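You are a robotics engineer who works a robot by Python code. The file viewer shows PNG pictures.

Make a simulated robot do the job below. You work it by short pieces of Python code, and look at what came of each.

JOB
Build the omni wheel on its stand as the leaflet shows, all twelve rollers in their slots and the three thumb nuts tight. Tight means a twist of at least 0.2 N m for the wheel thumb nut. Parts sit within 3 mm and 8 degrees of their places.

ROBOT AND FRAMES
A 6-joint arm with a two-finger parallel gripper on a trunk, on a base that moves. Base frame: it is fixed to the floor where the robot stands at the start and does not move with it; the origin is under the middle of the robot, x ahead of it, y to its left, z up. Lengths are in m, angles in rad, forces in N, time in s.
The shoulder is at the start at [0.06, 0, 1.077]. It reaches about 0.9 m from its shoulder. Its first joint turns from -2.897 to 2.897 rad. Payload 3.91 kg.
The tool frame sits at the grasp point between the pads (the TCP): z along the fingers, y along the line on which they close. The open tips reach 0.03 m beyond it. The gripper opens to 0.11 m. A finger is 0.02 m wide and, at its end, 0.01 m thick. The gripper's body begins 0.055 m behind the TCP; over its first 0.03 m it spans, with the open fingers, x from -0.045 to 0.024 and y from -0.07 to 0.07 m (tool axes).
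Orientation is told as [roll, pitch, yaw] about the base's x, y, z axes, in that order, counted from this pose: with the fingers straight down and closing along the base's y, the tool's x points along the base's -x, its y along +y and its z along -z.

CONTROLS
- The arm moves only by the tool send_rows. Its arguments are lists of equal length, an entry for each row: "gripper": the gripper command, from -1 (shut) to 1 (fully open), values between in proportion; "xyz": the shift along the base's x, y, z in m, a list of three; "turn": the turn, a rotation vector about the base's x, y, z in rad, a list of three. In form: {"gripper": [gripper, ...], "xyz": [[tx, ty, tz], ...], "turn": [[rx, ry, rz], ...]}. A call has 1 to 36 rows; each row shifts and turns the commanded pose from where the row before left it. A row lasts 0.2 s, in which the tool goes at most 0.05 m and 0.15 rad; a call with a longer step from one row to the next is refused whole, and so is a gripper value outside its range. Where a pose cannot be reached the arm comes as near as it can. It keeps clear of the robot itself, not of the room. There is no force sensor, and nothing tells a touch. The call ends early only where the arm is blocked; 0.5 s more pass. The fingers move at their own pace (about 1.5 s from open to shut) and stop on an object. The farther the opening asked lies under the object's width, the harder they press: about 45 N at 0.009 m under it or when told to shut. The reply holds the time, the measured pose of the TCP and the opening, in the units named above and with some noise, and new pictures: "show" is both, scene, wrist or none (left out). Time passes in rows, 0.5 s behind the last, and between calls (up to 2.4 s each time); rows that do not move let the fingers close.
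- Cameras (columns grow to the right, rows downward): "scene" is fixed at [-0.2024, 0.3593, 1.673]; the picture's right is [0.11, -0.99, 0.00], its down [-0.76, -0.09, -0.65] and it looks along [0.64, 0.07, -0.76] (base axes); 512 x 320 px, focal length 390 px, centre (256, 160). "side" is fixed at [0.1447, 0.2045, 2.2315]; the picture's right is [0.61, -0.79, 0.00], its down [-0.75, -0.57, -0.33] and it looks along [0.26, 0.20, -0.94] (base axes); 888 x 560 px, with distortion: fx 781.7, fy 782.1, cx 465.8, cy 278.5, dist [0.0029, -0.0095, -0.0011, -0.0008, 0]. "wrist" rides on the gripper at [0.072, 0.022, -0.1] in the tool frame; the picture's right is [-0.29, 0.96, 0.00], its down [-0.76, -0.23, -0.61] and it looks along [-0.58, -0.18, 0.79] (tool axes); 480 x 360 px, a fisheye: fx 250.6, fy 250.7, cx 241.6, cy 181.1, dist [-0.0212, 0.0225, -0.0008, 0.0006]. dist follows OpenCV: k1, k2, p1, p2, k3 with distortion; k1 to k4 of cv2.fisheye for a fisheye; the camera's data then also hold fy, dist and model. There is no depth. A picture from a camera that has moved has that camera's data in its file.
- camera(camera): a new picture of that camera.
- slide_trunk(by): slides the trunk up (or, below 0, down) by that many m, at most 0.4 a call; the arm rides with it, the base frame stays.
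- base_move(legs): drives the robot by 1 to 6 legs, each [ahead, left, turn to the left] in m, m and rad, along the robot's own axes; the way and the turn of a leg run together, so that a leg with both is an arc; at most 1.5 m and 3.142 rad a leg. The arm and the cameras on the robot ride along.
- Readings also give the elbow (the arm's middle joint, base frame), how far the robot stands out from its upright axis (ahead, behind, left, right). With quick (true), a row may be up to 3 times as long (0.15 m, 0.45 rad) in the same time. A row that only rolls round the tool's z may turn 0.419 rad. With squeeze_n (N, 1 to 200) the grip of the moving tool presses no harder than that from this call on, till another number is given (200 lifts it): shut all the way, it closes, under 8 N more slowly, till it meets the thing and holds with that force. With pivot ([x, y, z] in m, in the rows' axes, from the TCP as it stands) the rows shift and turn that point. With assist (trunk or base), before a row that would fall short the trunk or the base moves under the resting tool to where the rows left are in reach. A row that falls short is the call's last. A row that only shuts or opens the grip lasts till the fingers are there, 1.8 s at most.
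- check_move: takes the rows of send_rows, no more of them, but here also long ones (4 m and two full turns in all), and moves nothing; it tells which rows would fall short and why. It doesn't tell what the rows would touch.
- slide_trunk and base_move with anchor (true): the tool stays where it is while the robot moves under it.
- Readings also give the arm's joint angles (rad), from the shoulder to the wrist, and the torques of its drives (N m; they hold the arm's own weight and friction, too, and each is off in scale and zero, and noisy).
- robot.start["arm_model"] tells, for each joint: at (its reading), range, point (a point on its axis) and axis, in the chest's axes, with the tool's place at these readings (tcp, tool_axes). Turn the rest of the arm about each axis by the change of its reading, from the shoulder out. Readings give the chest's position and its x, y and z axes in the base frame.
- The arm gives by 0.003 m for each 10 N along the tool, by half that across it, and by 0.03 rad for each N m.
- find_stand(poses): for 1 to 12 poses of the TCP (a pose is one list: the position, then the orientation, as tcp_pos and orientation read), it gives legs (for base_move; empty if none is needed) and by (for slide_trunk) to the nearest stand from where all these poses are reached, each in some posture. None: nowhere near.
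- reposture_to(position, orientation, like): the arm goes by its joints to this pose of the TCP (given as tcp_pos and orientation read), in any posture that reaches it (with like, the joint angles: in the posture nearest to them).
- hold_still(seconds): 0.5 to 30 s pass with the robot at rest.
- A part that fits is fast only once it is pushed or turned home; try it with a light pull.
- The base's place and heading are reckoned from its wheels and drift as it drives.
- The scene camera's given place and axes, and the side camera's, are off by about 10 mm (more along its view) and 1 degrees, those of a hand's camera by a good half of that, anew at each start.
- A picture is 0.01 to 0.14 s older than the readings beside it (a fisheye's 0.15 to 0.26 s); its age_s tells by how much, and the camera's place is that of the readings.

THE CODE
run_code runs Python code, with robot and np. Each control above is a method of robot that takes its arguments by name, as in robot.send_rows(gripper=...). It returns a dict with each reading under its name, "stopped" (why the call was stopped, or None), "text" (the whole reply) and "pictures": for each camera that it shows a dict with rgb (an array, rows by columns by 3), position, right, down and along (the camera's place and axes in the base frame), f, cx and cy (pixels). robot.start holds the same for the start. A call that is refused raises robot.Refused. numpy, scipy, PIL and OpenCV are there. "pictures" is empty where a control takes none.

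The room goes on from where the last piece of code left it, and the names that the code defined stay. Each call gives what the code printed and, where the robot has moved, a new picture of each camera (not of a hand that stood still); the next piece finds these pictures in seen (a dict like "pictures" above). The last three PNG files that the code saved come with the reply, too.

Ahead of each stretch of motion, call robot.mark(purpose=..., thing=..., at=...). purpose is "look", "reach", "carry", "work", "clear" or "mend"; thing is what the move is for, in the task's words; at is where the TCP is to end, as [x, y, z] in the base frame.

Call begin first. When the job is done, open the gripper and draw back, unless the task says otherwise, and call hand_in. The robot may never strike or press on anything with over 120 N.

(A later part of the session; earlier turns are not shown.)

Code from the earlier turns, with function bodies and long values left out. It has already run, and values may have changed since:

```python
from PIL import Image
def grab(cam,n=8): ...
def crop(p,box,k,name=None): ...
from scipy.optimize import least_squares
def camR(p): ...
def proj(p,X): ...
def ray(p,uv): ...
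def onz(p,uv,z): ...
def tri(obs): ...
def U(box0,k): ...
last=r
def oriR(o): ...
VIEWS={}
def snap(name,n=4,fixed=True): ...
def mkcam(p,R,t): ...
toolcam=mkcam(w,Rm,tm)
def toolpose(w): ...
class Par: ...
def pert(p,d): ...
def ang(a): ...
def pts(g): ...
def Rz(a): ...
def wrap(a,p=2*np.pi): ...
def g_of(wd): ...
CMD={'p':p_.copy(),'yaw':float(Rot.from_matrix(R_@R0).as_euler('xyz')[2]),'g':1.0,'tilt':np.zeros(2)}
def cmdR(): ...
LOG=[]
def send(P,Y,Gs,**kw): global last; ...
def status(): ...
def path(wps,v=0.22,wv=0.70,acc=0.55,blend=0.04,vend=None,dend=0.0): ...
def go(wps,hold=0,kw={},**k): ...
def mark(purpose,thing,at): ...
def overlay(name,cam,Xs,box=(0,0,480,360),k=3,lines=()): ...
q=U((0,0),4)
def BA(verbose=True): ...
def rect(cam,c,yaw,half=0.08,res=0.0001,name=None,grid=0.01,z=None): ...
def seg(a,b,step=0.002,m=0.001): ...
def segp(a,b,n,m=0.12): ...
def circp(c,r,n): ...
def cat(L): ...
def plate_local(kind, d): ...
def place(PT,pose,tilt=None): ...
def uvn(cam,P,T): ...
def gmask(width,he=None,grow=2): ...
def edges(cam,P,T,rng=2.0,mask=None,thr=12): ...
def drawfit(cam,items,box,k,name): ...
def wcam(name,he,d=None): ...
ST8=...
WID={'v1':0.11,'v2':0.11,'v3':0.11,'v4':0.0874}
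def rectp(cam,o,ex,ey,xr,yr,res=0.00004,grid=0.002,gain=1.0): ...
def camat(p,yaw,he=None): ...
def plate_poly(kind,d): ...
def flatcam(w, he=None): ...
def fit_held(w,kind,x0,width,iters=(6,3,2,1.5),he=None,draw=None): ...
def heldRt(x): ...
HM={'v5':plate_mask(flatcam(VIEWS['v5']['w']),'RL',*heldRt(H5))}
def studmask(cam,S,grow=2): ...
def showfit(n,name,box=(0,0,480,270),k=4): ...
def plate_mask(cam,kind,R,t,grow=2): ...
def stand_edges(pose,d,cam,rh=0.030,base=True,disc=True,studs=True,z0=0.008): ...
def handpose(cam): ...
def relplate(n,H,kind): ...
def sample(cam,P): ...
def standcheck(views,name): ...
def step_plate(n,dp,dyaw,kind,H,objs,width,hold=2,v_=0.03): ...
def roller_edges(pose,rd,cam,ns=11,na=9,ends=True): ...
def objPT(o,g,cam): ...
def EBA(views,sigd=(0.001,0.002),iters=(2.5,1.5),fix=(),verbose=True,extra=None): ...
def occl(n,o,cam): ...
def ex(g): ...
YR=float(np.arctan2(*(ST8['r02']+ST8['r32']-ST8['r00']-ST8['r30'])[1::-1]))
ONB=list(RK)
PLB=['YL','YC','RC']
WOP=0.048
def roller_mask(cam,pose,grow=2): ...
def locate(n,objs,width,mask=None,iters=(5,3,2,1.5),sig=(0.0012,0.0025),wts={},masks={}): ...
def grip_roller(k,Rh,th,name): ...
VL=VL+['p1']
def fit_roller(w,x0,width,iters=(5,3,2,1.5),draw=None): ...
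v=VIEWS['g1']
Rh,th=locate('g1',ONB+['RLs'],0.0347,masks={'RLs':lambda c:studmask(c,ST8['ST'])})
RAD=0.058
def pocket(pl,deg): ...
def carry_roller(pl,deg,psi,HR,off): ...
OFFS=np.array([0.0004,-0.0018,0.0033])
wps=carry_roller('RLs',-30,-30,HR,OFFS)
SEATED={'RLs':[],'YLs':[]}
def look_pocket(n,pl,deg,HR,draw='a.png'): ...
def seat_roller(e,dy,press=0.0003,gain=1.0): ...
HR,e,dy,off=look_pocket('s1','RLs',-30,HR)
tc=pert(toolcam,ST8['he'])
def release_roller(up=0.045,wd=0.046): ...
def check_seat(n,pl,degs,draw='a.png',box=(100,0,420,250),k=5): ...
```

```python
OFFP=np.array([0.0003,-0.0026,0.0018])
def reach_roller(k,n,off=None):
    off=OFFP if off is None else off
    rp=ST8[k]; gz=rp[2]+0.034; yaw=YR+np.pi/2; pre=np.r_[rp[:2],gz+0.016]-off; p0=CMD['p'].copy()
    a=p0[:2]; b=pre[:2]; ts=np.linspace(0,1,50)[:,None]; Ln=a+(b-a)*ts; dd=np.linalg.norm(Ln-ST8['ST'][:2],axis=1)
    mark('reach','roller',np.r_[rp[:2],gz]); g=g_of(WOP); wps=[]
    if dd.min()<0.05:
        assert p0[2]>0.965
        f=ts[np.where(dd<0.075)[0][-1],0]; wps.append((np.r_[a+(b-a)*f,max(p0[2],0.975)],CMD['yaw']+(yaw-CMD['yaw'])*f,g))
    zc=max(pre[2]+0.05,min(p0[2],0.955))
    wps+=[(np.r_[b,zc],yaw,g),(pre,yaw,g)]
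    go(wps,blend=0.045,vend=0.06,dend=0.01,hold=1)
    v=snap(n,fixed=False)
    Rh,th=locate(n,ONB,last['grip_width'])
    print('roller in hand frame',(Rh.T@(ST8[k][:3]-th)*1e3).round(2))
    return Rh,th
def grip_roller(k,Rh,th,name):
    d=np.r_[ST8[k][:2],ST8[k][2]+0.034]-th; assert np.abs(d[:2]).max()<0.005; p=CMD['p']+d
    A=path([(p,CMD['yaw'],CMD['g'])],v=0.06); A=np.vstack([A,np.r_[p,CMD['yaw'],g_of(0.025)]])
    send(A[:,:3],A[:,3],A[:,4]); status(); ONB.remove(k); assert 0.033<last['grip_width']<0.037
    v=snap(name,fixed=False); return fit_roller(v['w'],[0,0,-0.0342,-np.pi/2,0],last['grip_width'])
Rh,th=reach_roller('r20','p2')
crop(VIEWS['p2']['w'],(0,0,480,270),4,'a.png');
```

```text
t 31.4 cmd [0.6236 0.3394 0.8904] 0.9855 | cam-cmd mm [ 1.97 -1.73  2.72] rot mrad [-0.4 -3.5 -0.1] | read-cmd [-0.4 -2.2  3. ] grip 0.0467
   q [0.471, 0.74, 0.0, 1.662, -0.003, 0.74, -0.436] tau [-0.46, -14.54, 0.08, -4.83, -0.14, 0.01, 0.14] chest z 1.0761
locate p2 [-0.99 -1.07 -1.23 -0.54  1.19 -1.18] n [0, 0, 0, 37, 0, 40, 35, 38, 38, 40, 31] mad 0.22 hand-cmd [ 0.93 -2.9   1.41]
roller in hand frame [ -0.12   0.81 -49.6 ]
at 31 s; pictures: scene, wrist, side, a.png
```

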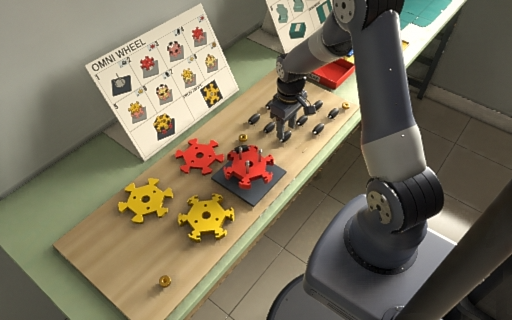

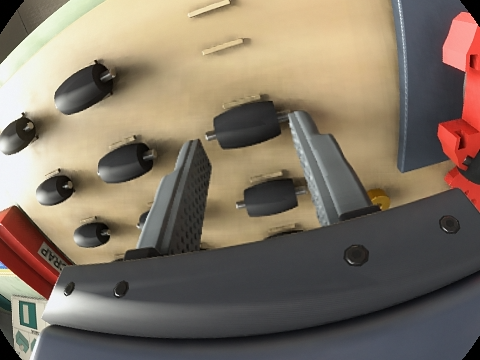

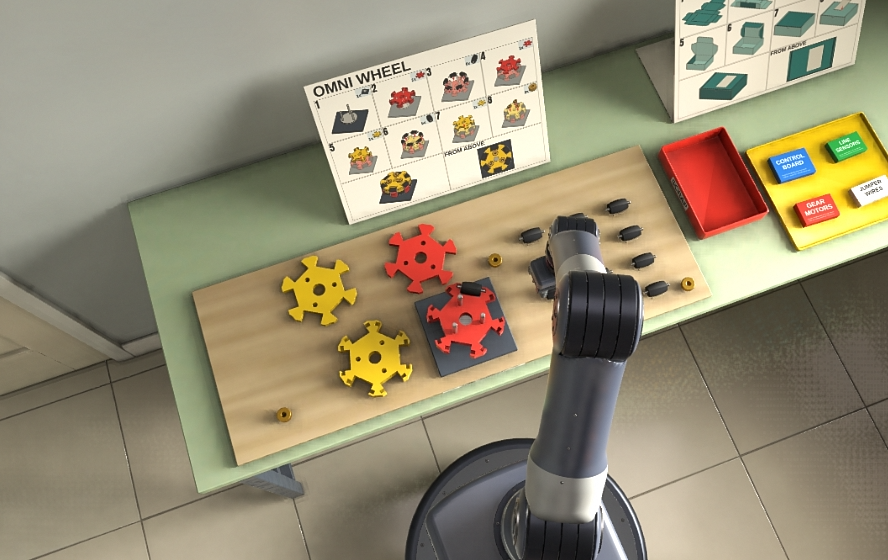

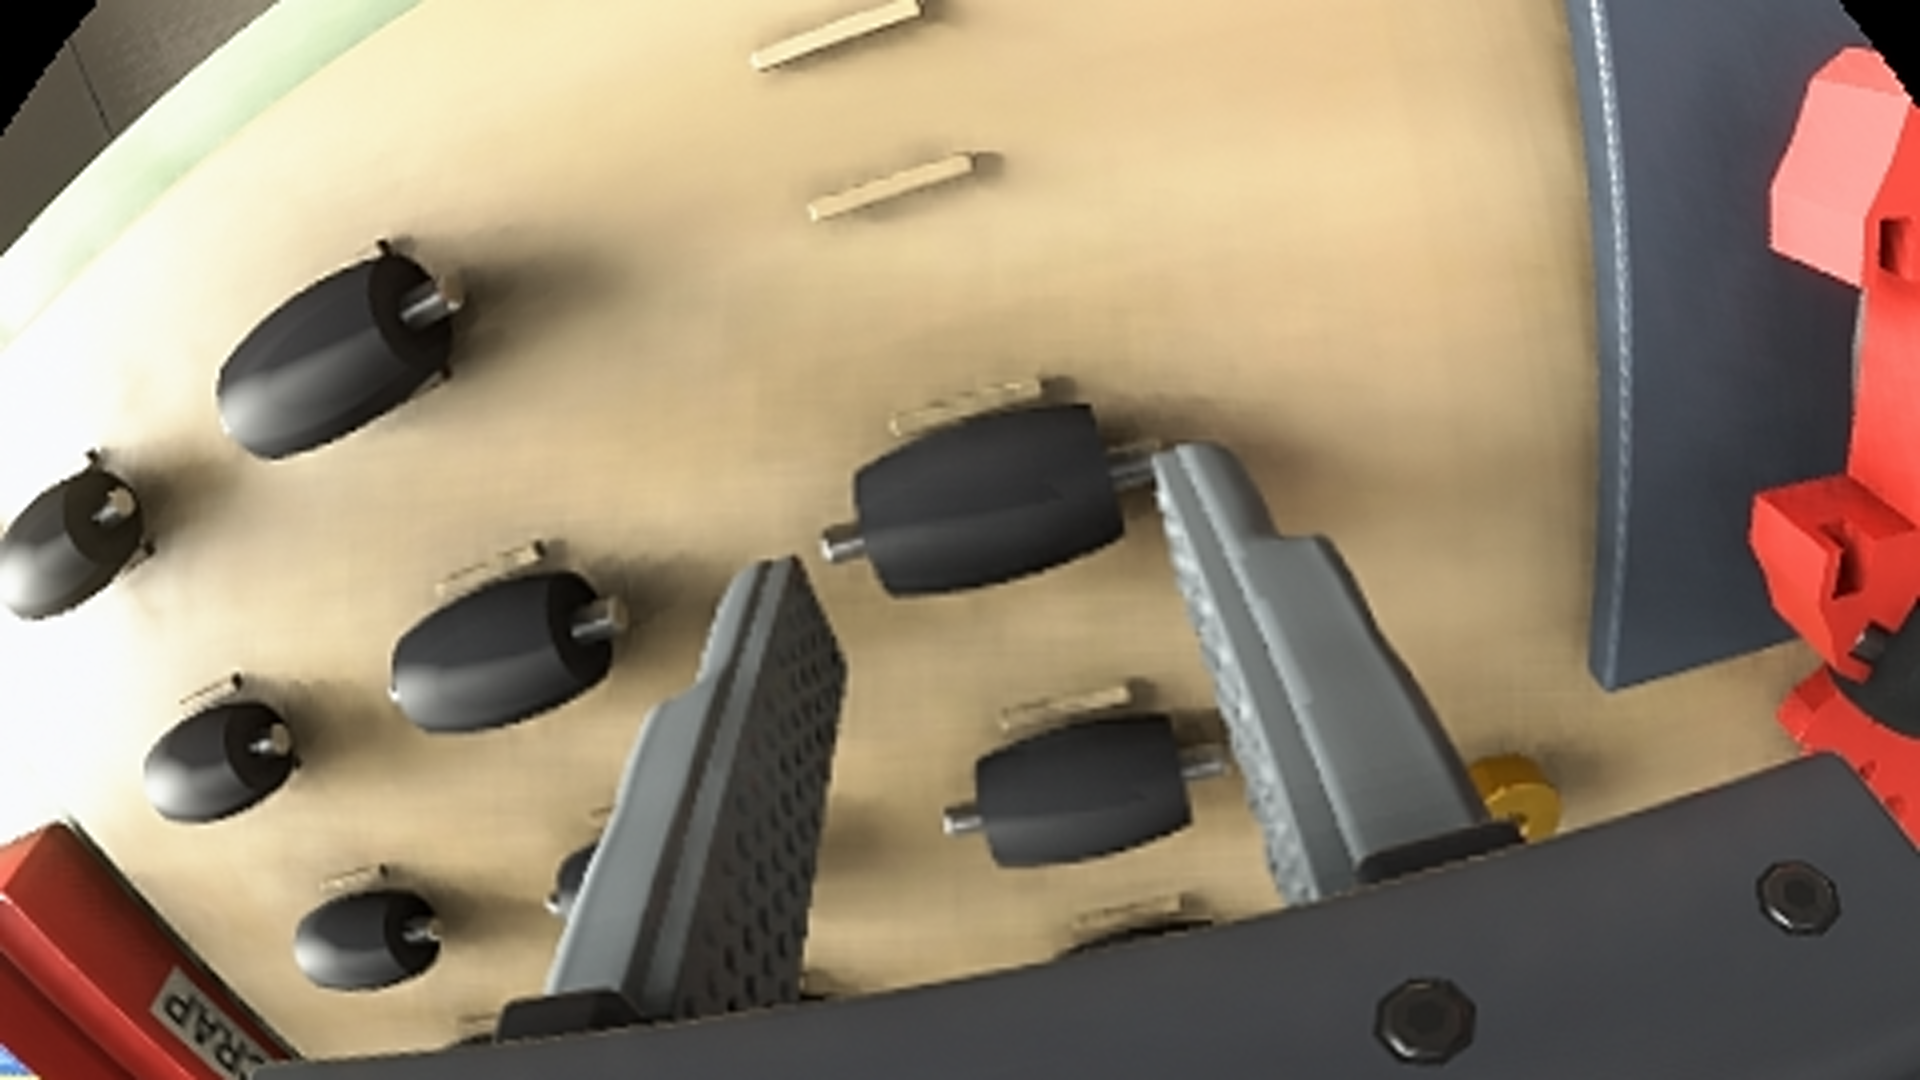

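```python
HR=grip_roller('r20',Rh,th,'g2')
OFFS=np.array([-0.0009,-0.0019,0.0012])
wps=carry_roller('RLs',30,30,HR,OFFS); A=path(wps,blend=0.025,vend=0.05,dend=0.008); print(A)
def clearance(A,HRz=-0.0342,held=True,width=0.036):
    # least distance of roller / finger points to the studs (as capsules), along the commanded path
    Q=np.vstack([np.r_[CMD['p'],CMD['yaw'],CMD['g']],A]); Q=np.vstack([a+(b-a)*np.linspace(0,1,10)[:,None] for a,b in zip(Q[:-1],Q[1:])])
    pts=[[sx*0.011,sy*(width/2+t),z] for sx in(-1,0,1) for sy in(-1,1) for z,tt in((-0.03,0.01),(0,0.015),(0.03,0.018)) for t in(0,tt)]
    if held: pts+=[[0.0123*np.cos(a),s,HRz+0.0123*np.sin(a)] for a in np.linspace(0,6.28,12) for s in(-0.018,-0.009,0,0.009,0.018)]+[[0,s,HRz-0.0025] for s in(-0.026,0.026)]
    pts=np.array(pts); S=ST8['ST']; best=1
    for qq in Q:
        P=pts@Rz(qq[3]).T+qq[:3]+OFFS
        for k in range(3):
            b=S[:3]+0.03*ang(S[3]+k*2*np.pi/3); dh=np.maximum(np.linalg.norm(P[:,:2]-b[:2],axis=1)-0.004,0); dz=np.maximum(P[:,2]-0.931,0); best=min(best,np.hypot(dh,dz).min())
    return best
cl=clearance(A); print('clearance',cl); assert cl>0.007
go(wps,blend=0.025,vend=0.05,dend=0.008,hold=2)
HR,e,dy,off=look_pocket('h2','RLs',30,HR)
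```

```text
t 32.8 cmd [0.623  0.3397 0.8748] 0.9855 | cam-cmd mm [-0.28 -2.58  2.68] rot mrad [-1.8 -0.5 -0.4] | read-cmd [-2.  -1.7  2.5] grip 0.0346
   q [0.469, 0.771, 0.0, 1.667, -0.002, 0.703, -0.436] tau [0.84, -14.04, 0.41, -5.26, -0.31, 0.01, 0.07] chest z 1.0761
held roller [   -0.42     0.12   -34.74 -1566.09     0.95] n 46 mad 0.16
dmin 0.04574778249672745 zc 0.99
[[ 0.623   0.3397  0.8887  0.9855 -0.5455]
 [ 0.6176  0.3453  0.9211  1.0179 -0.5455]
 [ 0.5977  0.3661  0.9518  1.1394 -0.5455]
 [ 0.5765  0.3882  0.9807  1.2626 -0.5455]
 [ 0.5486  0.4172  0.99    1.3484 -0.5455]
 [ 0.5195  0.4476  0.99    1.412  -0.5455]
 [ 0.4903  0.478   0.9897  1.4757 -0.5455]
 [ 0.476   0.493   0.962   1.507  -0.5455]
 [ 0.476   0.493   0.9408  1.507  -0.5455]
 [ 0.476   0.493   0.9319  1.507  -0.5455]]
clearance 0.012755958830077819
t 35.3 cmd [0.476  0.493  0.9319] 1.507 | cam-cmd mm [ 2.11 -3.48  2.58] rot mrad [-1.3  3.8 -0.4] | read-cmd [-0.2 -4.2  1.8] grip 0.0346
   q [-0.023, 0.661, 0.0, 1.625, 0.003, 0.859, -0.469] tau [-0.38, -14.28, -0.02, -5.55, -0.14, 0.04, 0.13] chest z 1.0761
held roller [   -0.71     0.22   -34.38 -1571.19     0.15] n 39 mad 0.24
locate h2 [ 0.41  0.58 -0.36 -1.93  1.4   0.73] n [90, 39, 0, 0, 36, 0, 0, 0, 0, 0, 0, 223, 14, 83] mad 0.20 hand-cmd [ 2.35 -3.05  2.08]
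roller vs pocket: radial -1.35 axial -3.05 height 15.74 dyaw -0.1
at 35 s; pictures: scene, wrist, side, a.png
```

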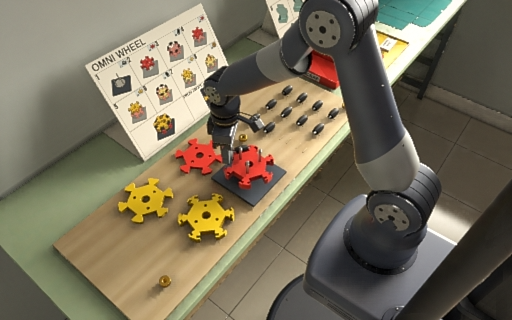

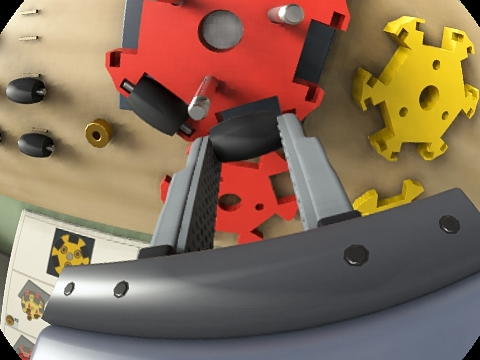

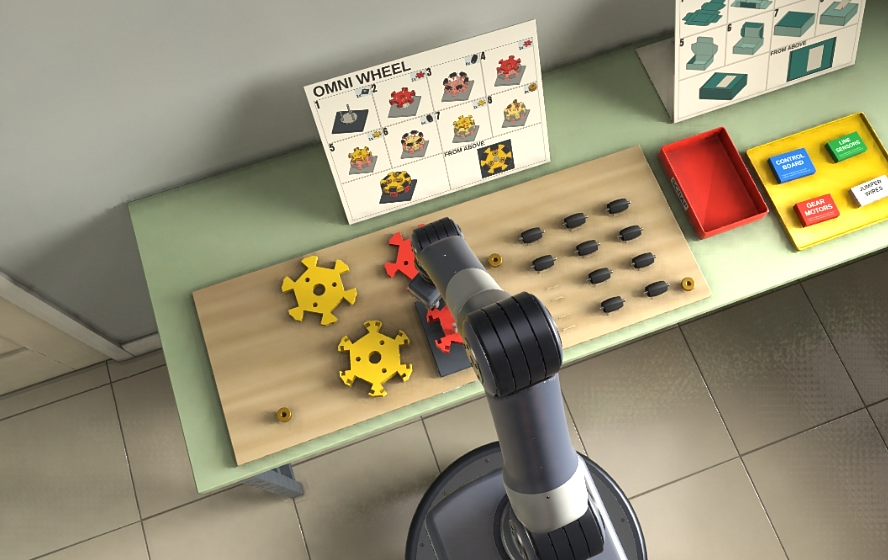

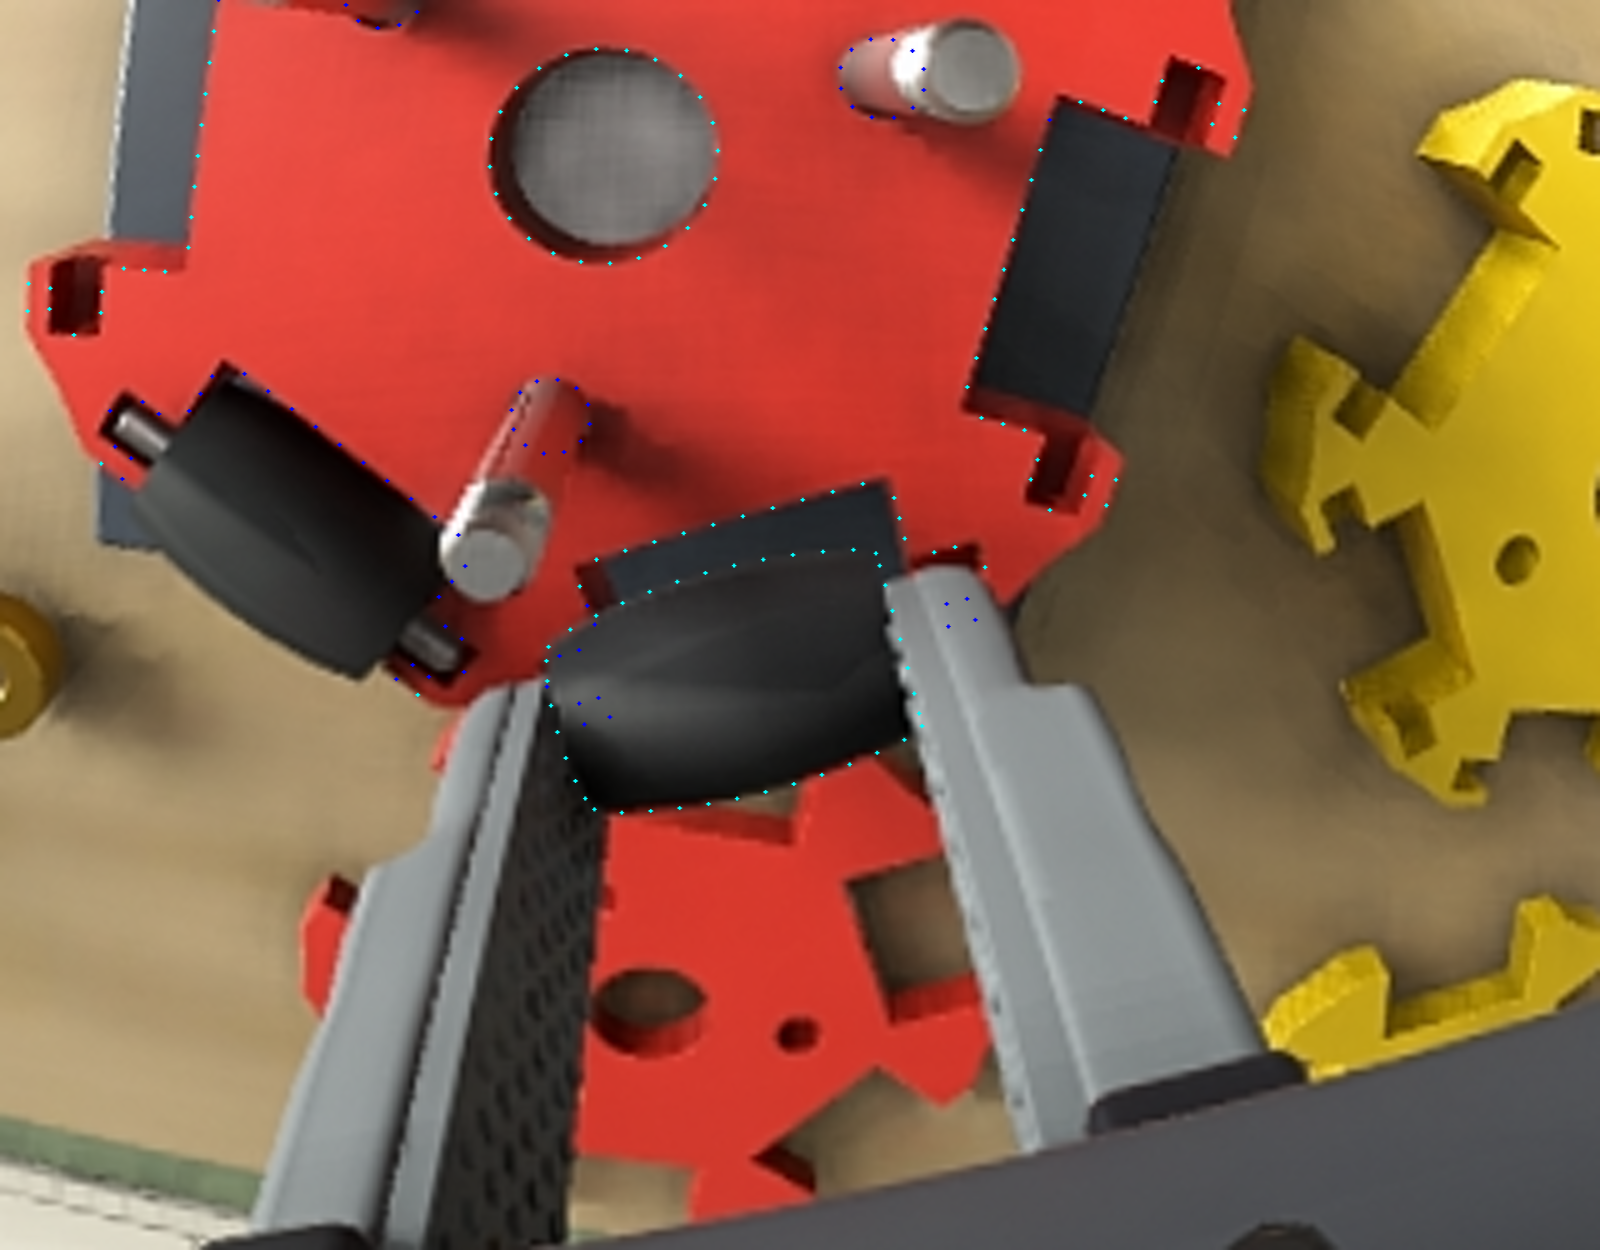

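```python
def fit_seated(pl,deg,views,maskf=None,iters=(3,2,1.5),verbose=True):
    c,phi=pocket(pl,deg); x=np.r_[c-[0,0,0.003],phi+np.pi/2,0]; x0=x.copy()
    cams={n:wcam(n,ST8['he'],ST8['d'+n]) for n in views}
    for rng in iters:
        ms=[]
        for n,cam in cams.items():
            mk=gmask(WID[n])|studmask(cam,ST8['ST'],2)
            if n[0] in 'hs': mk=mk|roller_mask(flatcam(VIEWS[n]['w']),np.array([-0.0005,0,-0.0343,-np.pi/2]),2)
            P,T=roller_edges(x,ST8['rd'],cam,ns=21,na=13); e,nn,ok=edges(cam,P,T,rng,mk); ms.append((cam,e,nn,ok))
        def res(x):
            rr=np.concatenate([((proj(cam,roller_edges(x,ST8['rd'],cam,ns=21,na=13)[0])-e)*nn).sum(1)[ok]/0.35 for cam,e,nn,ok in ms])
            return np.r_[np.sign(rr)*np.sqrt(np.log1p(rr**2)),(x-x0)/[0.003,0.003,0.01,0.05,0.05]]
        sol=least_squares(res,x,x_scale=0.001); x=sol.x
    sd=np.sqrt(np.diag(np.linalg.inv(sol.jac.T@sol.jac))); d=x[:3]-c
    print('seated',pl,deg,'radial %.2f axial %.2f height %.2f (+-%.2f) dyaw %.1f pitch %.1f mrad'%(d@ang(phi)*1e3,d@ang(phi+np.pi/2)*1e3,d[2]*1e3,sd[2]*1e3,(x[3]-x0[3])*1e3,x[4]*1e3),'n',[int(m[3].sum()) for m in ms])
    return x
for vs in(['c1'],['h2'],['c1','h2']): fit_seated('RLs',-30,vs)
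def nudge(e,dy,h=0.0118,gain=0.9):
    p=CMD['p']-gain*np.r_[e[:2],0]+[0,0,min(0,h-e[2])]; y=CMD['yaw']-0.8*dy
    send([p,p],[y,y],[CMD['g']]*2); status()
nudge(e,dy)
HR,e,dy,off=look_pocket('h2b','RLs',30,HR,draw=None)
```

```text
seated RLs -30 radial 0.04 axial 0.22 height -2.78 (+-0.19) dyaw 8.2 pitch 8.4 mrad n [57]
seated RLs -30 radial 0.58 axial -0.20 height -3.62 (+-0.38) dyaw -12.8 pitch -12.8 mrad n [53]
seated RLs -30 radial 0.17 axial 0.03 height -3.01 (+-0.24) dyaw 1.9 pitch 6.0 mrad n [57, 54]
t 35.8 cmd [0.4733 0.4944 0.928 ] 1.507 | cam-cmd mm [-0.21 -3.24  2.02] rot mrad [-1.4  3.5  1. ] | read-cmd [-0.2 -2.6  1.5] grip 0.0346
   q [-0.031, 0.668, 0.0, 1.627, 0.002, 0.848, -0.461] tau [0.1, -14.27, 0.23, -5.25, -0.22, -0.11, 0.11] chest z 1.0761
held roller [   -0.88     0.3    -34.09 -1569.62     0.84] n 41 mad 0.22
locate h2b [ 4.51 -0.84  3.45 -0.58  0.48 -1.13] n [99, 38, 0, 0, 38, 0, 0, 0, 0, 0, 0, 220, 13, 86] mad 0.21 hand-cmd [ 4.33 -4.15  5.43]
roller vs pocket: radial -1.23 axial -2.31 height 15.43 dyaw 1.1
at 36 s; pictures: scene, wrist, side
```

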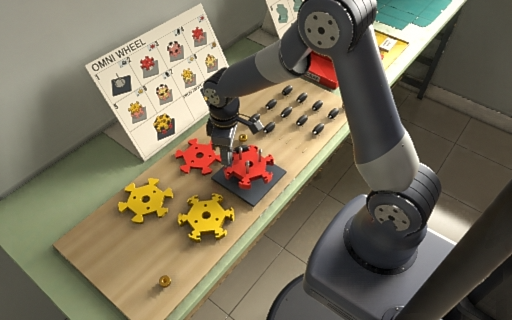

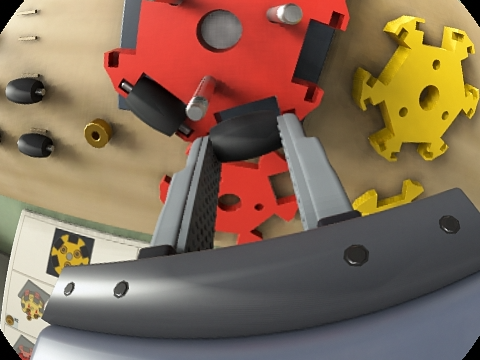

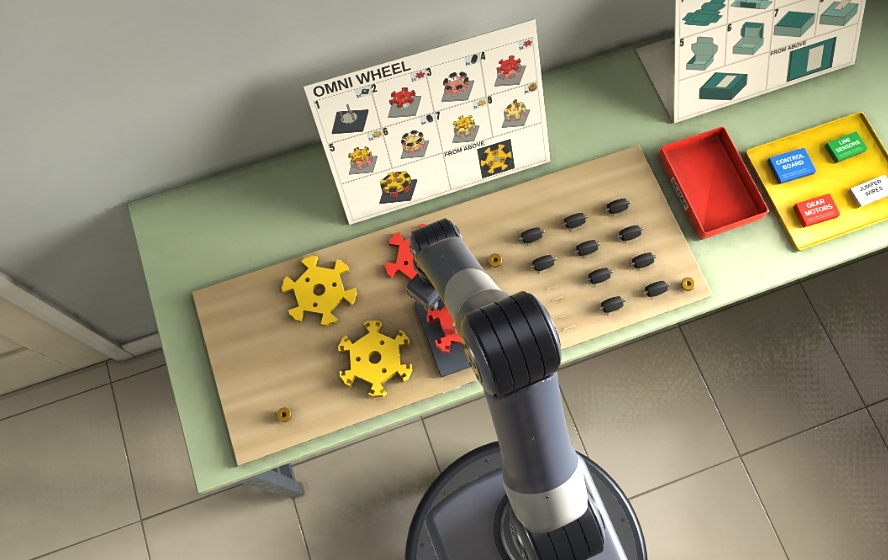

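```python
w1=grab('wrist',2); print(np.abs(w1['rgb']-VIEWS['h2b']['w']['rgb']).mean(), np.abs(seen['wrist']['rgb']-VIEWS['h2b']['w']['rgb']).mean(),np.abs(VIEWS['h2']['w']['rgb']-VIEWS['h2b']['w']['rgb']).mean(), w1['age_s'],VIEWS['h2b']['w']['age_s'],w1['position'],VIEWS['h2b']['w']['position'])
print([(L['r']['time_s']) for L in LOG])
print([(n,VIEWS[n]['w']['age_s']) for n in VIEWS])
print(last['text'])
```

```text
4.505991 5.214897 5.818051 0.225 0.225 [0.447  0.4208 1.0302] [0.447  0.4208 1.0302]
[5.2, 7.3, 9.2, 11.8, 14.3, 15.0, 15.6, 16.1, 17.0, 18.1, 19.0, 20.0, 21.2, 23.2, 24.5, 26.7, 27.9, 29.4, 31.4, 32.8, 35.3, 35.8]
[('v1', 0.25), ('v0', 0.24), ('v2', 0.228), ('v3', 0.249), ('v4', 0.236), ('v5', 0.225), ('v6', 0.247), ('v7', 0.248), ('v8', 0.25), ('v9', 0.251), ('v10', 0.219), ('v11', 0.238), ('v12', 0.223), ('v13', 0.225), ('p1', 0.232), ('g1', 0.235), ('h1', 0.239), ('s1', 0.242), ('c1', 0.228), ('p2', 0.232), ('g2', 0.219), ('h2', 0.224), ('h2b', 0.225)]
time_s: 35.8
tcp_pos: [0.4731, 0.4918, 0.9295]
orientation: [0.002, 0.002, 1.509]
grip_width: 0.0346
joint angles: [-0.031, 0.668, 0.0, 1.627, 0.002, 0.848, -0.461]
joint torques: [0.1, -14.27, 0.23, -5.25, -0.22, -0.11, 0.11]
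elbow: [0.3586, 0.2925, 1.3828]
joints allow a turn about the tool's z of: [3.316, -2.443]
trunk travel left (down, up): [-0.517, 0.073]
robot x, y, heading: [0.226, 0.0645, 1.021]
stands out: [0.542, 0.296, 0.296, 0.296]
chest position: [0.2256, 0.065, 1.0761]
chest axes: [[0.5258, 0.8506, -0.0009], [-0.8506, 0.5258, -0.0006], [0.0, 0.001, 1.0]]
at 36 s; pictures: none, as the robot has not moved
```

```python
w2=grab('wrist',2); print(np.abs(w1['rgb']-w2['rgb']).mean(), np.abs(w2['rgb']-seen['wrist']['rgb']).mean(), np.abs(w2['all'][0]-w2['all'][1]).mean())
HR,e,dy,off=look_pocket('h2c','RLs',30,HR,draw=None)
VIEWS['h2d']=dict(VIEWS['h2c']); VIEWS['h2d']['w']=dict(VIEWS['h2c']['w']); VIEWS['h2d']['w']['rgb']=seen['wrist']['rgb'].astype(np.float32)
mk=HM['h2c']; locate('h2d',['RLs','YL'],0.0346,mk)
Image.fromarray(np.clip(np.vstack([np.abs(w2['rgb']-VIEWS['h2b']['w']['rgb'])*4,np.abs(w2['rgb']-seen['wrist']['rgb'])*4]),0,255).astype(np.uint8)).save('a.png')
```

```text
14.685863 15.3939 8.268956
held roller [   -0.91     0.27   -34.02 -1569.7      0.81] n 40 mad 0.19
locate h2c [ 4.51 -0.84  3.45 -0.6   0.48 -1.15] n [99, 38, 0, 0, 38, 0, 0, 0, 0, 0, 0, 220, 13, 86] mad 0.21 hand-cmd [ 4.33 -4.15  5.43]
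roller vs pocket: radial -1.27 axial -2.34 height 15.51 dyaw 1.0
locate h2d [ 4.47 -0.95  3.41  0.34  0.19 -0.9 ] n [99, 218] mad 0.16 hand-cmd [ 4.29 -4.18  5.45]
at 36 s; pictures: a.png
```

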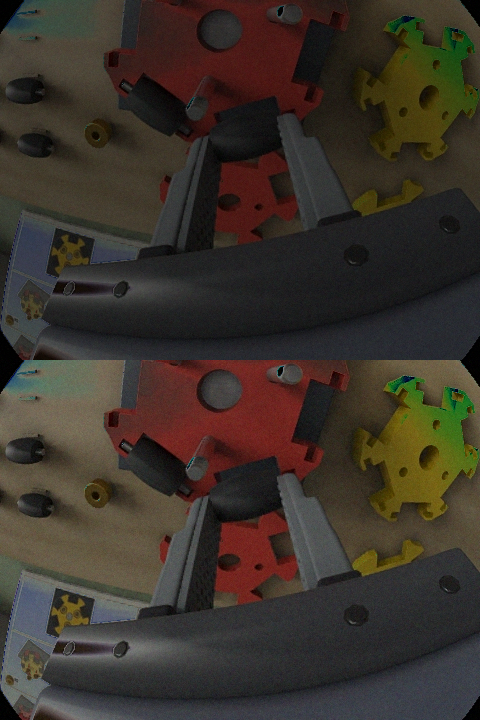

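```python
def settle(t=0.5):
    global last
    last=robot.hold_still(seconds=t); print('t',last['time_s'],'q',last['joint angles'],'tau',last['joint torques'],'grip',last['grip_width'])
settle()
HR,e,dy,off=look_pocket('h2e','RLs',30,HR,draw=None)
```

```text
t 36.3 q [-0.031, 0.668, 0.0, 1.628, 0.003, 0.848, -0.461] tau [0.11, -14.02, 0.25, -5.79, -0.16, 0.0, 0.11] grip 0.0346
held roller [   -1.04     0.3    -33.8  -1571.07     1.32] n 46 mad 0.21
locate h2e [ 1.71  0.62  0.37 -0.42 -0.2  -0.55] n [88, 39, 0, 0, 33, 0, 0, 0, 0, 0, 0, 221, 12, 86] mad 0.19 hand-cmd [ 1.68 -2.98  2.44]
roller vs pocket: radial -0.39 axial 0.42 height 12.74 dyaw -0.1
at 36 s; pictures: scene, wrist, side
```

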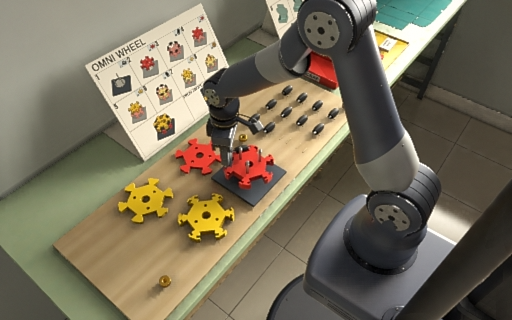

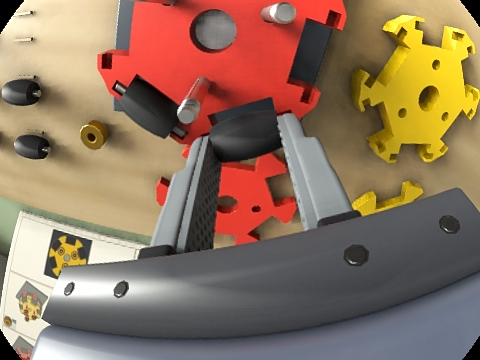

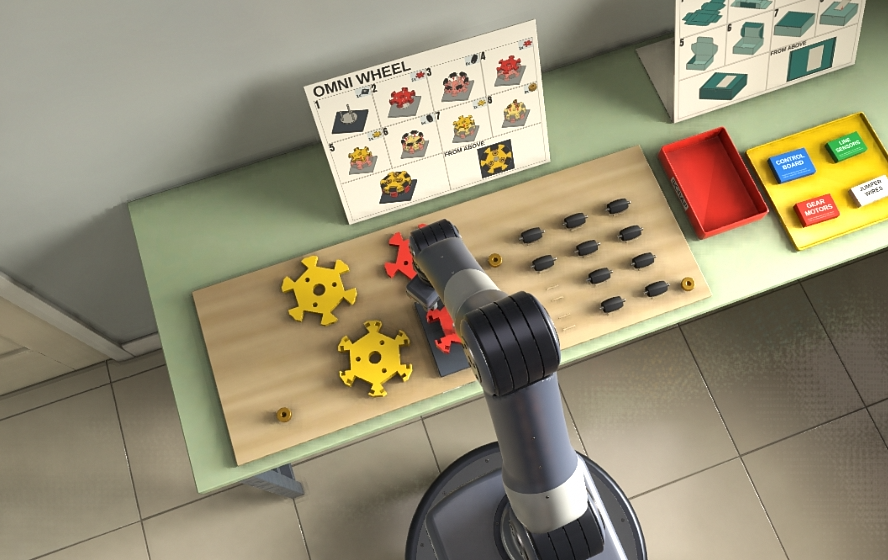

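```python
def fit_roller(w,x0,width,iters=(5,3,2,1.5),draw=None,z0=-0.0345):
    c=flatcam(w); x=np.array(x0,float); mk=gmask(width,ST8['he'],1); x0=np.array([x[0],0,z0,-np.pi/2,0])
    for rng in iters:
        P,T=roller_edges(x,ST8['rd'],c,ns=25,na=15); e,n,ok=edges(c,P,T,rng,mk,thr=8)
        def res(x): 
            rr=((proj(c,roller_edges(x,ST8['rd'],c,ns=25,na=15)[0])-e)*n).sum(1)[ok]/0.5/max(1,rng/2)
            return np.r_[np.sign(rr)*np.sqrt(np.log1p(rr**2)),(x-x0)/[0.005,0.0002,0.0004,0.005,0.005]]
        sol=least_squares(res,x,x_scale=0.001); x=sol.x
    if draw: drawfit(c,[(proj(c,roller_edges(x,ST8['rd'],c,ns=25,na=15)[0]),ok)],(170,80,330,200),10,draw)
    print('held roller',(x*1e3).round(2),'n',ok.sum(),'mad',(1.48*np.median(np.abs(sol.fun))*0.5).round(2))
    return x
def seat_roller(e,dy,gain=0.9):
    p=CMD['p']-gain*np.r_[e[:2],0]; y=CMD['yaw']-dy*0.8; g=CMD['g']; h=e[2]
    hs=[min(h-0.001,0.0115),0.007,0.001,-0.0036]
    P=[p+[0,0,t-h] for t in hs]; P.append(P[-1])
    z0=np.array(last['tcp_pos'])[2]-CMD['p'][2]; t0=np.array(last['joint torques'])
    send(P,[y]*len(P),[g]*len(P)); status()
    lag=0.5*(last['tcp_pos'][2]+LOG[-1]['cam'][0][2])-CMD['p'][2]-off[2]
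    print('short by about %.1f mm'%(lag*1e3),'dtau',(np.array(last['joint torques'])-t0).round(2)); return lag
def release_roller(up=0.045,wd=0.046,hold=0):
    p0=CMD['p'].copy(); mark('clear','roller',p0+[0,0,up])
    A=path([(p0+[0,0,up],CMD['yaw'],g_of(wd))]); A[:,4]=g_of(wd)
    A=np.vstack([np.r_[p0,CMD['yaw'],g_of(wd)],A]+[A[-1:]]*hold); send(A[:,:3],A[:,3],A[:,4]); status()
lag=seat_roller(e,dy,0.7)
if lag<0.003:
    release_roller(0.062); SEATED['RLs'].append(30)
    crop(grab('wrist',2),(80,0,400,220),5,'a.png')
```

```text
t 37.4 cmd [0.4736 0.4946 0.9116] 1.5071 | cam-cmd mm [-0.08 -2.88  4.42] rot mrad [-1.4  1.8  1.3] | read-cmd [-0.4 -3.8  4.8] grip 0.0346
   q [-0.031, 0.7, 0.0, 1.634, 0.002, 0.812, -0.461] tau [-0.08, -11.97, 0.31, -4.34, -0.3, -0.45, 0.16] chest z 1.0764
short by about 2.1 mm dtau [-0.19  2.05  0.06  1.45 -0.14 -0.45  0.05]
t 39.1 cmd [0.4736 0.4946 0.9736] 1.5071 | cam-cmd mm [ 0.14 -0.84  0.94] rot mrad [-2.9  0.6  1.2] | read-cmd [-0.5 -2.5  1.7] grip 0.0458
   q [-0.033, 0.585, 0.0, 1.593, 0.0, 0.965, -0.457] tau [-0.38, -13.7, 0.17, -5.81, -0.16, 0.03, 0.15] chest z 1.0763
at 39 s; pictures: scene, wrist, side, a.png
```

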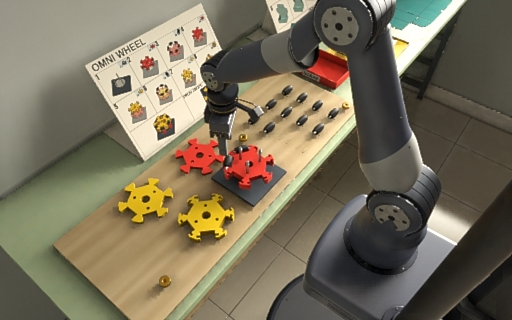

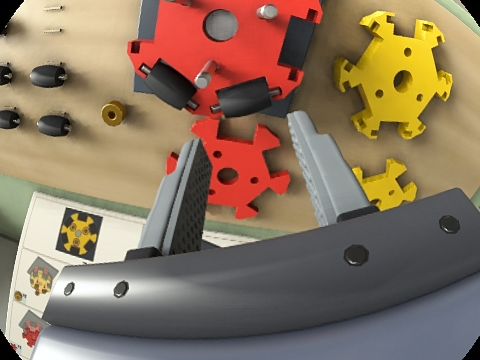

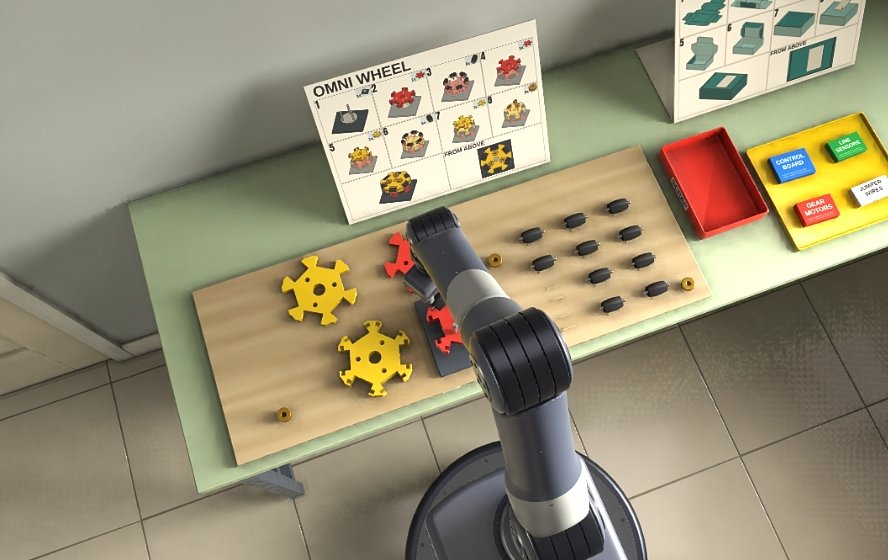

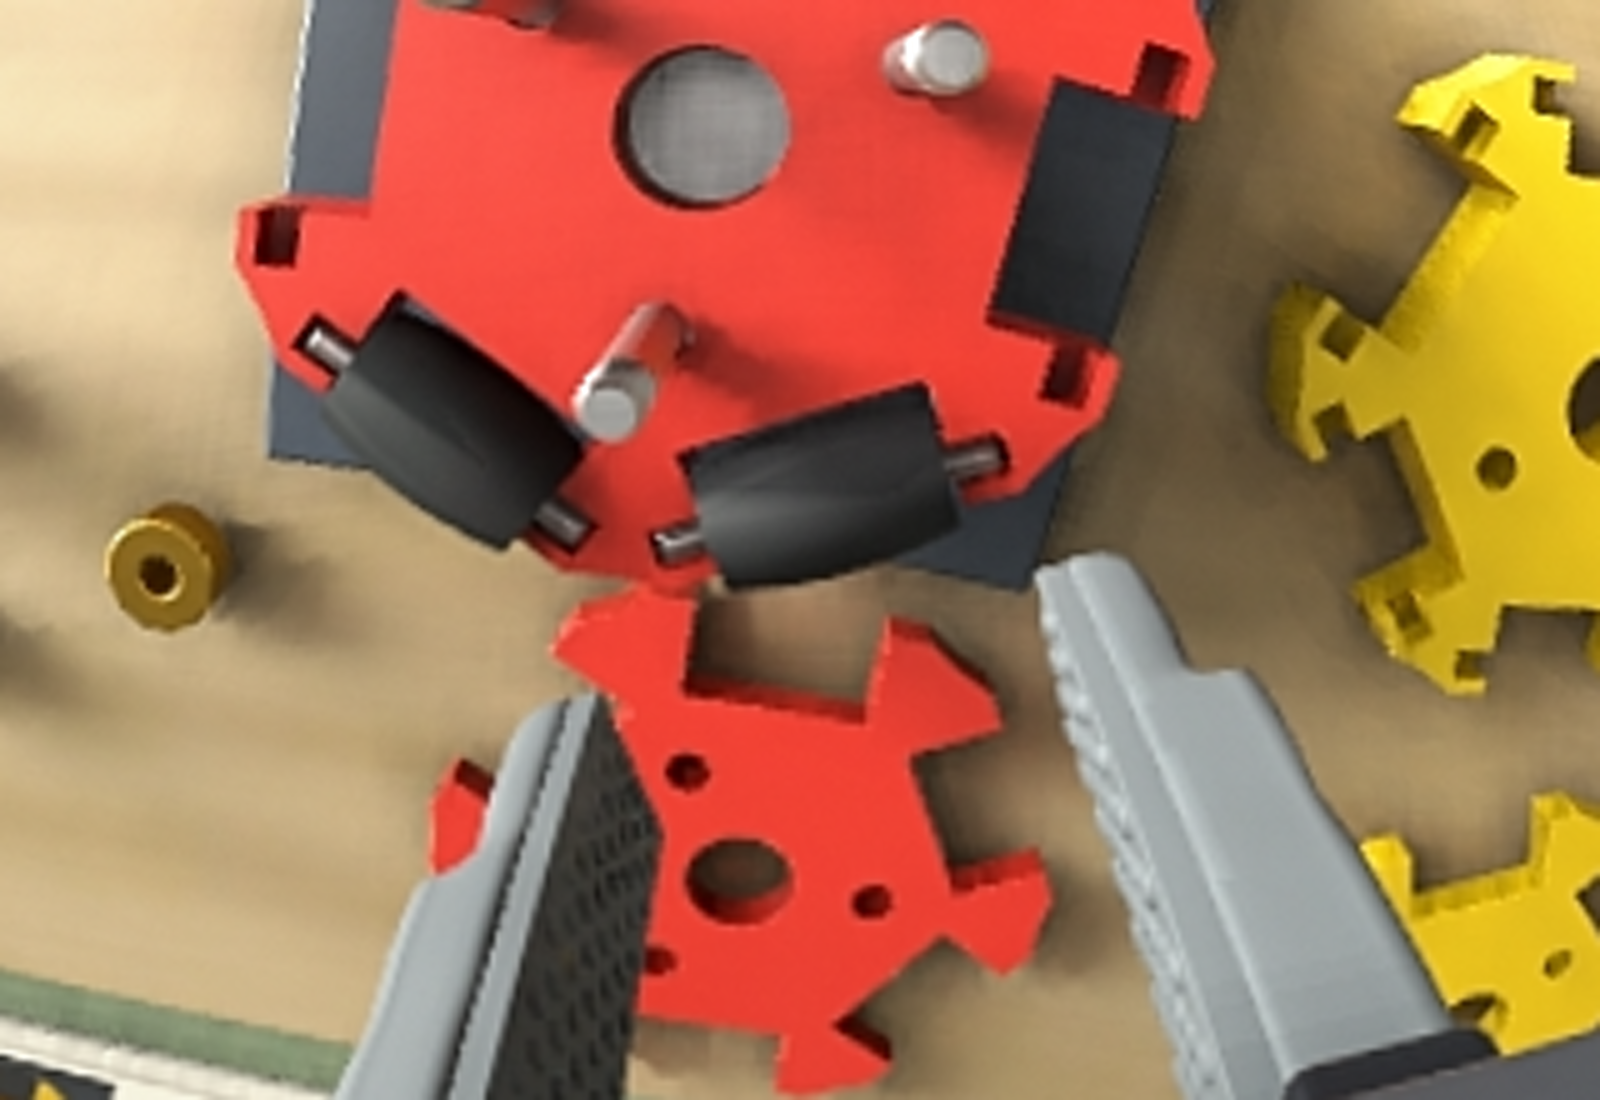

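```python
def pick_roller(k,n):
    rp=ST8[k]; rad=np.hypot(*(rp[:2]-[0.2574,0.1157])); off=np.array([0.0005,-0.0028,np.interp(rad,[0.4,0.6],[1.8e-3,0.6e-3])])
    gz=rp[2]+0.0342; yaw=YR+np.pi/2; tg=np.r_[rp[:2],gz]-off; p0=CMD['p'].copy()
    a=p0[:2]; b=tg[:2]; ts=np.linspace(0,1,50)[:,None]; Ln=a+(b-a)*ts; dd=np.linalg.norm(Ln-ST8['ST'][:2],axis=1)
    g=g_of(WOP); wps=[]
    if dd.min()<0.055:
        assert p0[2]>0.965
        f=ts[np.where(dd<0.07)[0][-1],0]; wps.append((np.r_[a+(b-a)*f,max(p0[2],0.975)],CMD['yaw']+(yaw-CMD['yaw'])*max(f,0.3),g))
    zc=max(tg[2]+0.06,min(p0[2],0.95))
    wps+=[(np.r_[b,zc],yaw,g),(tg,yaw,g)]
    A=path(wps,blend=0.04,vend=0.04,dend=0.008); cl=clearance(A,held=False,width=WOP); print('clearance',round(cl,4)); assert cl>0.006
    A=np.vstack([A,A[-1],np.r_[tg,yaw,g_of(0.025)]])
    mark('reach','roller',np.r_[rp[:2],gz]); send(A[:,:3],A[:,3],A[:,4]); status(); ONB.remove(k); assert 0.033<last['grip_width']<0.037
    v=snap(n,fixed=False); hr=fit_roller(v['w'],[0,0,-0.0342,-np.pi/2,0],last['grip_width'],iters=(7,5,3,2,1.5))
    Rh,th=locate(n,ONB,last['grip_width']); m=Rh.T@(rp[:3]-th); print('map roller in hand',(m*1e3).round(2))
    z0=0.5*(m[2]+hr[2]); hr=fit_roller(v['w'],hr,last['grip_width'],iters=(2,1.5),z0=z0); return hr
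def look_pocket(n,pl,deg,HR,draw='a.png'):
    v=snap(n,fixed=False); wd=last['grip_width']; HR2=fit_roller(v['w'],HR,wd,iters=(3,2,1.5),z0=HR[2])
    if np.linalg.norm(HR2[:3]-HR[:3])>0.001: print('ROLLER MOVED IN HAND?')
    HRm=0.5*(HR+HR2)
    mk=roller_mask(flatcam(v['w']),HR2); cam=wcam(n,ST8['he'])
    mk=mk|studmask(cam,ST8['ST'],4)
    for dg in SEATED[pl]:
        c,phi=pocket(pl,dg); mk=mk|roller_mask(cam,np.r_[c-[0,0,0.003],phi+np.pi/2],4)
    pm=plate_mask(cam,pl[:2],Rz(ST8[pl][3]),ST8[pl][:3],5)
    others=ONB+PLB
    Rh,th=locate(n,[pl]+others,wd,mk,wts={o:0.8 for o in others},masks={o:(lambda c:pm) for o in others})
    c,phi=pocket(pl,deg); e=th+Rh@HRm[:3]-c; ax=Rh@ang(HRm[3]); dy=wrap(np.arctan2(ax[1],ax[0])-phi-np.pi/2,np.pi)
    print('roller vs pocket: radial %.2f axial %.2f height %.2f dyaw %.1f'%(e@ang(phi)*1e3,e@ang(phi+np.pi/2)*1e3,e[2]*1e3,dy*1e3))
    if draw:
        cam=wcam(n,ST8['he'],ST8['d'+n]); P,T=objPT(pl,ST8,cam); c0=flatcam(v['w'])
        drawfit(cam,[(proj(cam,P),edges(cam,P,T,1.5,mk|gmask(wd))[2]),(proj(c0,roller_edges(HR2,ST8['rd'],c0)[0]),[True]*99)],(60,0,460,260),3,draw)
    return HR,e,dy,th-VIEWS[n]['cmd'][0]
def to_pocket(pl,deg,psi,n):
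    wps=carry_roller(pl,deg,psi,HR,OFFS); A=path(wps,blend=0.025,vend=0.05,dend=0.008)
    cl=clearance(A); print('clearance',round(cl,4)); assert cl>0.006
    go(wps,blend=0.025,vend=0.05,dend=0.008,hold=3)
    return look_pocket(n,pl,deg,HR)
OFFS=np.array([0.0005,-0.0025,0.0018])
HR=pick_roller('r10','g3')
HR,e,dy,off=to_pocket('RLs',90,90,'h3')
```

```text
clearance 0.0076
t 41.7 cmd [0.6569 0.3895 0.8751] 0.9855 | cam-cmd mm [ 0.8  -3.93  2.38] rot mrad [ 0.5 -0.1 -3.3] | read-cmd [ 0.  -4.4  1.1] grip 0.0348
   q [0.422, 0.867, 0.0, 1.459, 0.002, 0.815, -0.389] tau [-0.93, -15.96, 0.44, -4.61, -0.05, -0.11, 0.14] chest z 1.0767
held roller [    0.19    -0.01   -34.42 -1569.36     0.2 ] n 44 mad 0.16
locate g3 [ 0.82 -0.46 -0.13  1.21  1.55  1.04] n [29, 8, 24, 39, 39, 37, 19, 11, 0] mad 0.22 hand-cmd [ 1.44 -4.25  2.23]
map roller in hand [  0.66   1.5  -35.13]
held roller [    0.26    -0.03   -34.56 -1569.51     0.2 ] n 44 mad 0.19
dmin 0.017928475986910684 zc 0.99
clearance 0.0113
t 45.6 cmd [0.4227 0.4673 0.9311] 2.5542 | cam-cmd mm [0.26 0.59 2.17] rot mrad [ 1.   3.4 -5.1] | read-cmd [-1.4 -1.4  1.8] grip 0.0348
   q [-0.113, 0.574, 0.0, 1.787, 0.005, 0.782, -1.422] tau [0.05, -12.34, 0.18, -5.14, -0.22, 0.0, 0.1] chest z 1.0763
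held roller [    0.03     0.06   -34.29 -1570.34    -0.08] n 53 mad 0.17
locate h3 [ 2.2  -0.56  0.15 -1.61  2.3   2.51] n [71, 0, 0, 0, 0, 0, 0, 0, 0, 0, 81, 13, 200] mad 0.27 hand-cmd [ 2.14 -0.21  2.34]
roller vs pocket: radial -0.06 axial -2.64 height 15.17 dyaw -1.7
at 46 s; pictures: scene, wrist, side, a.png
```

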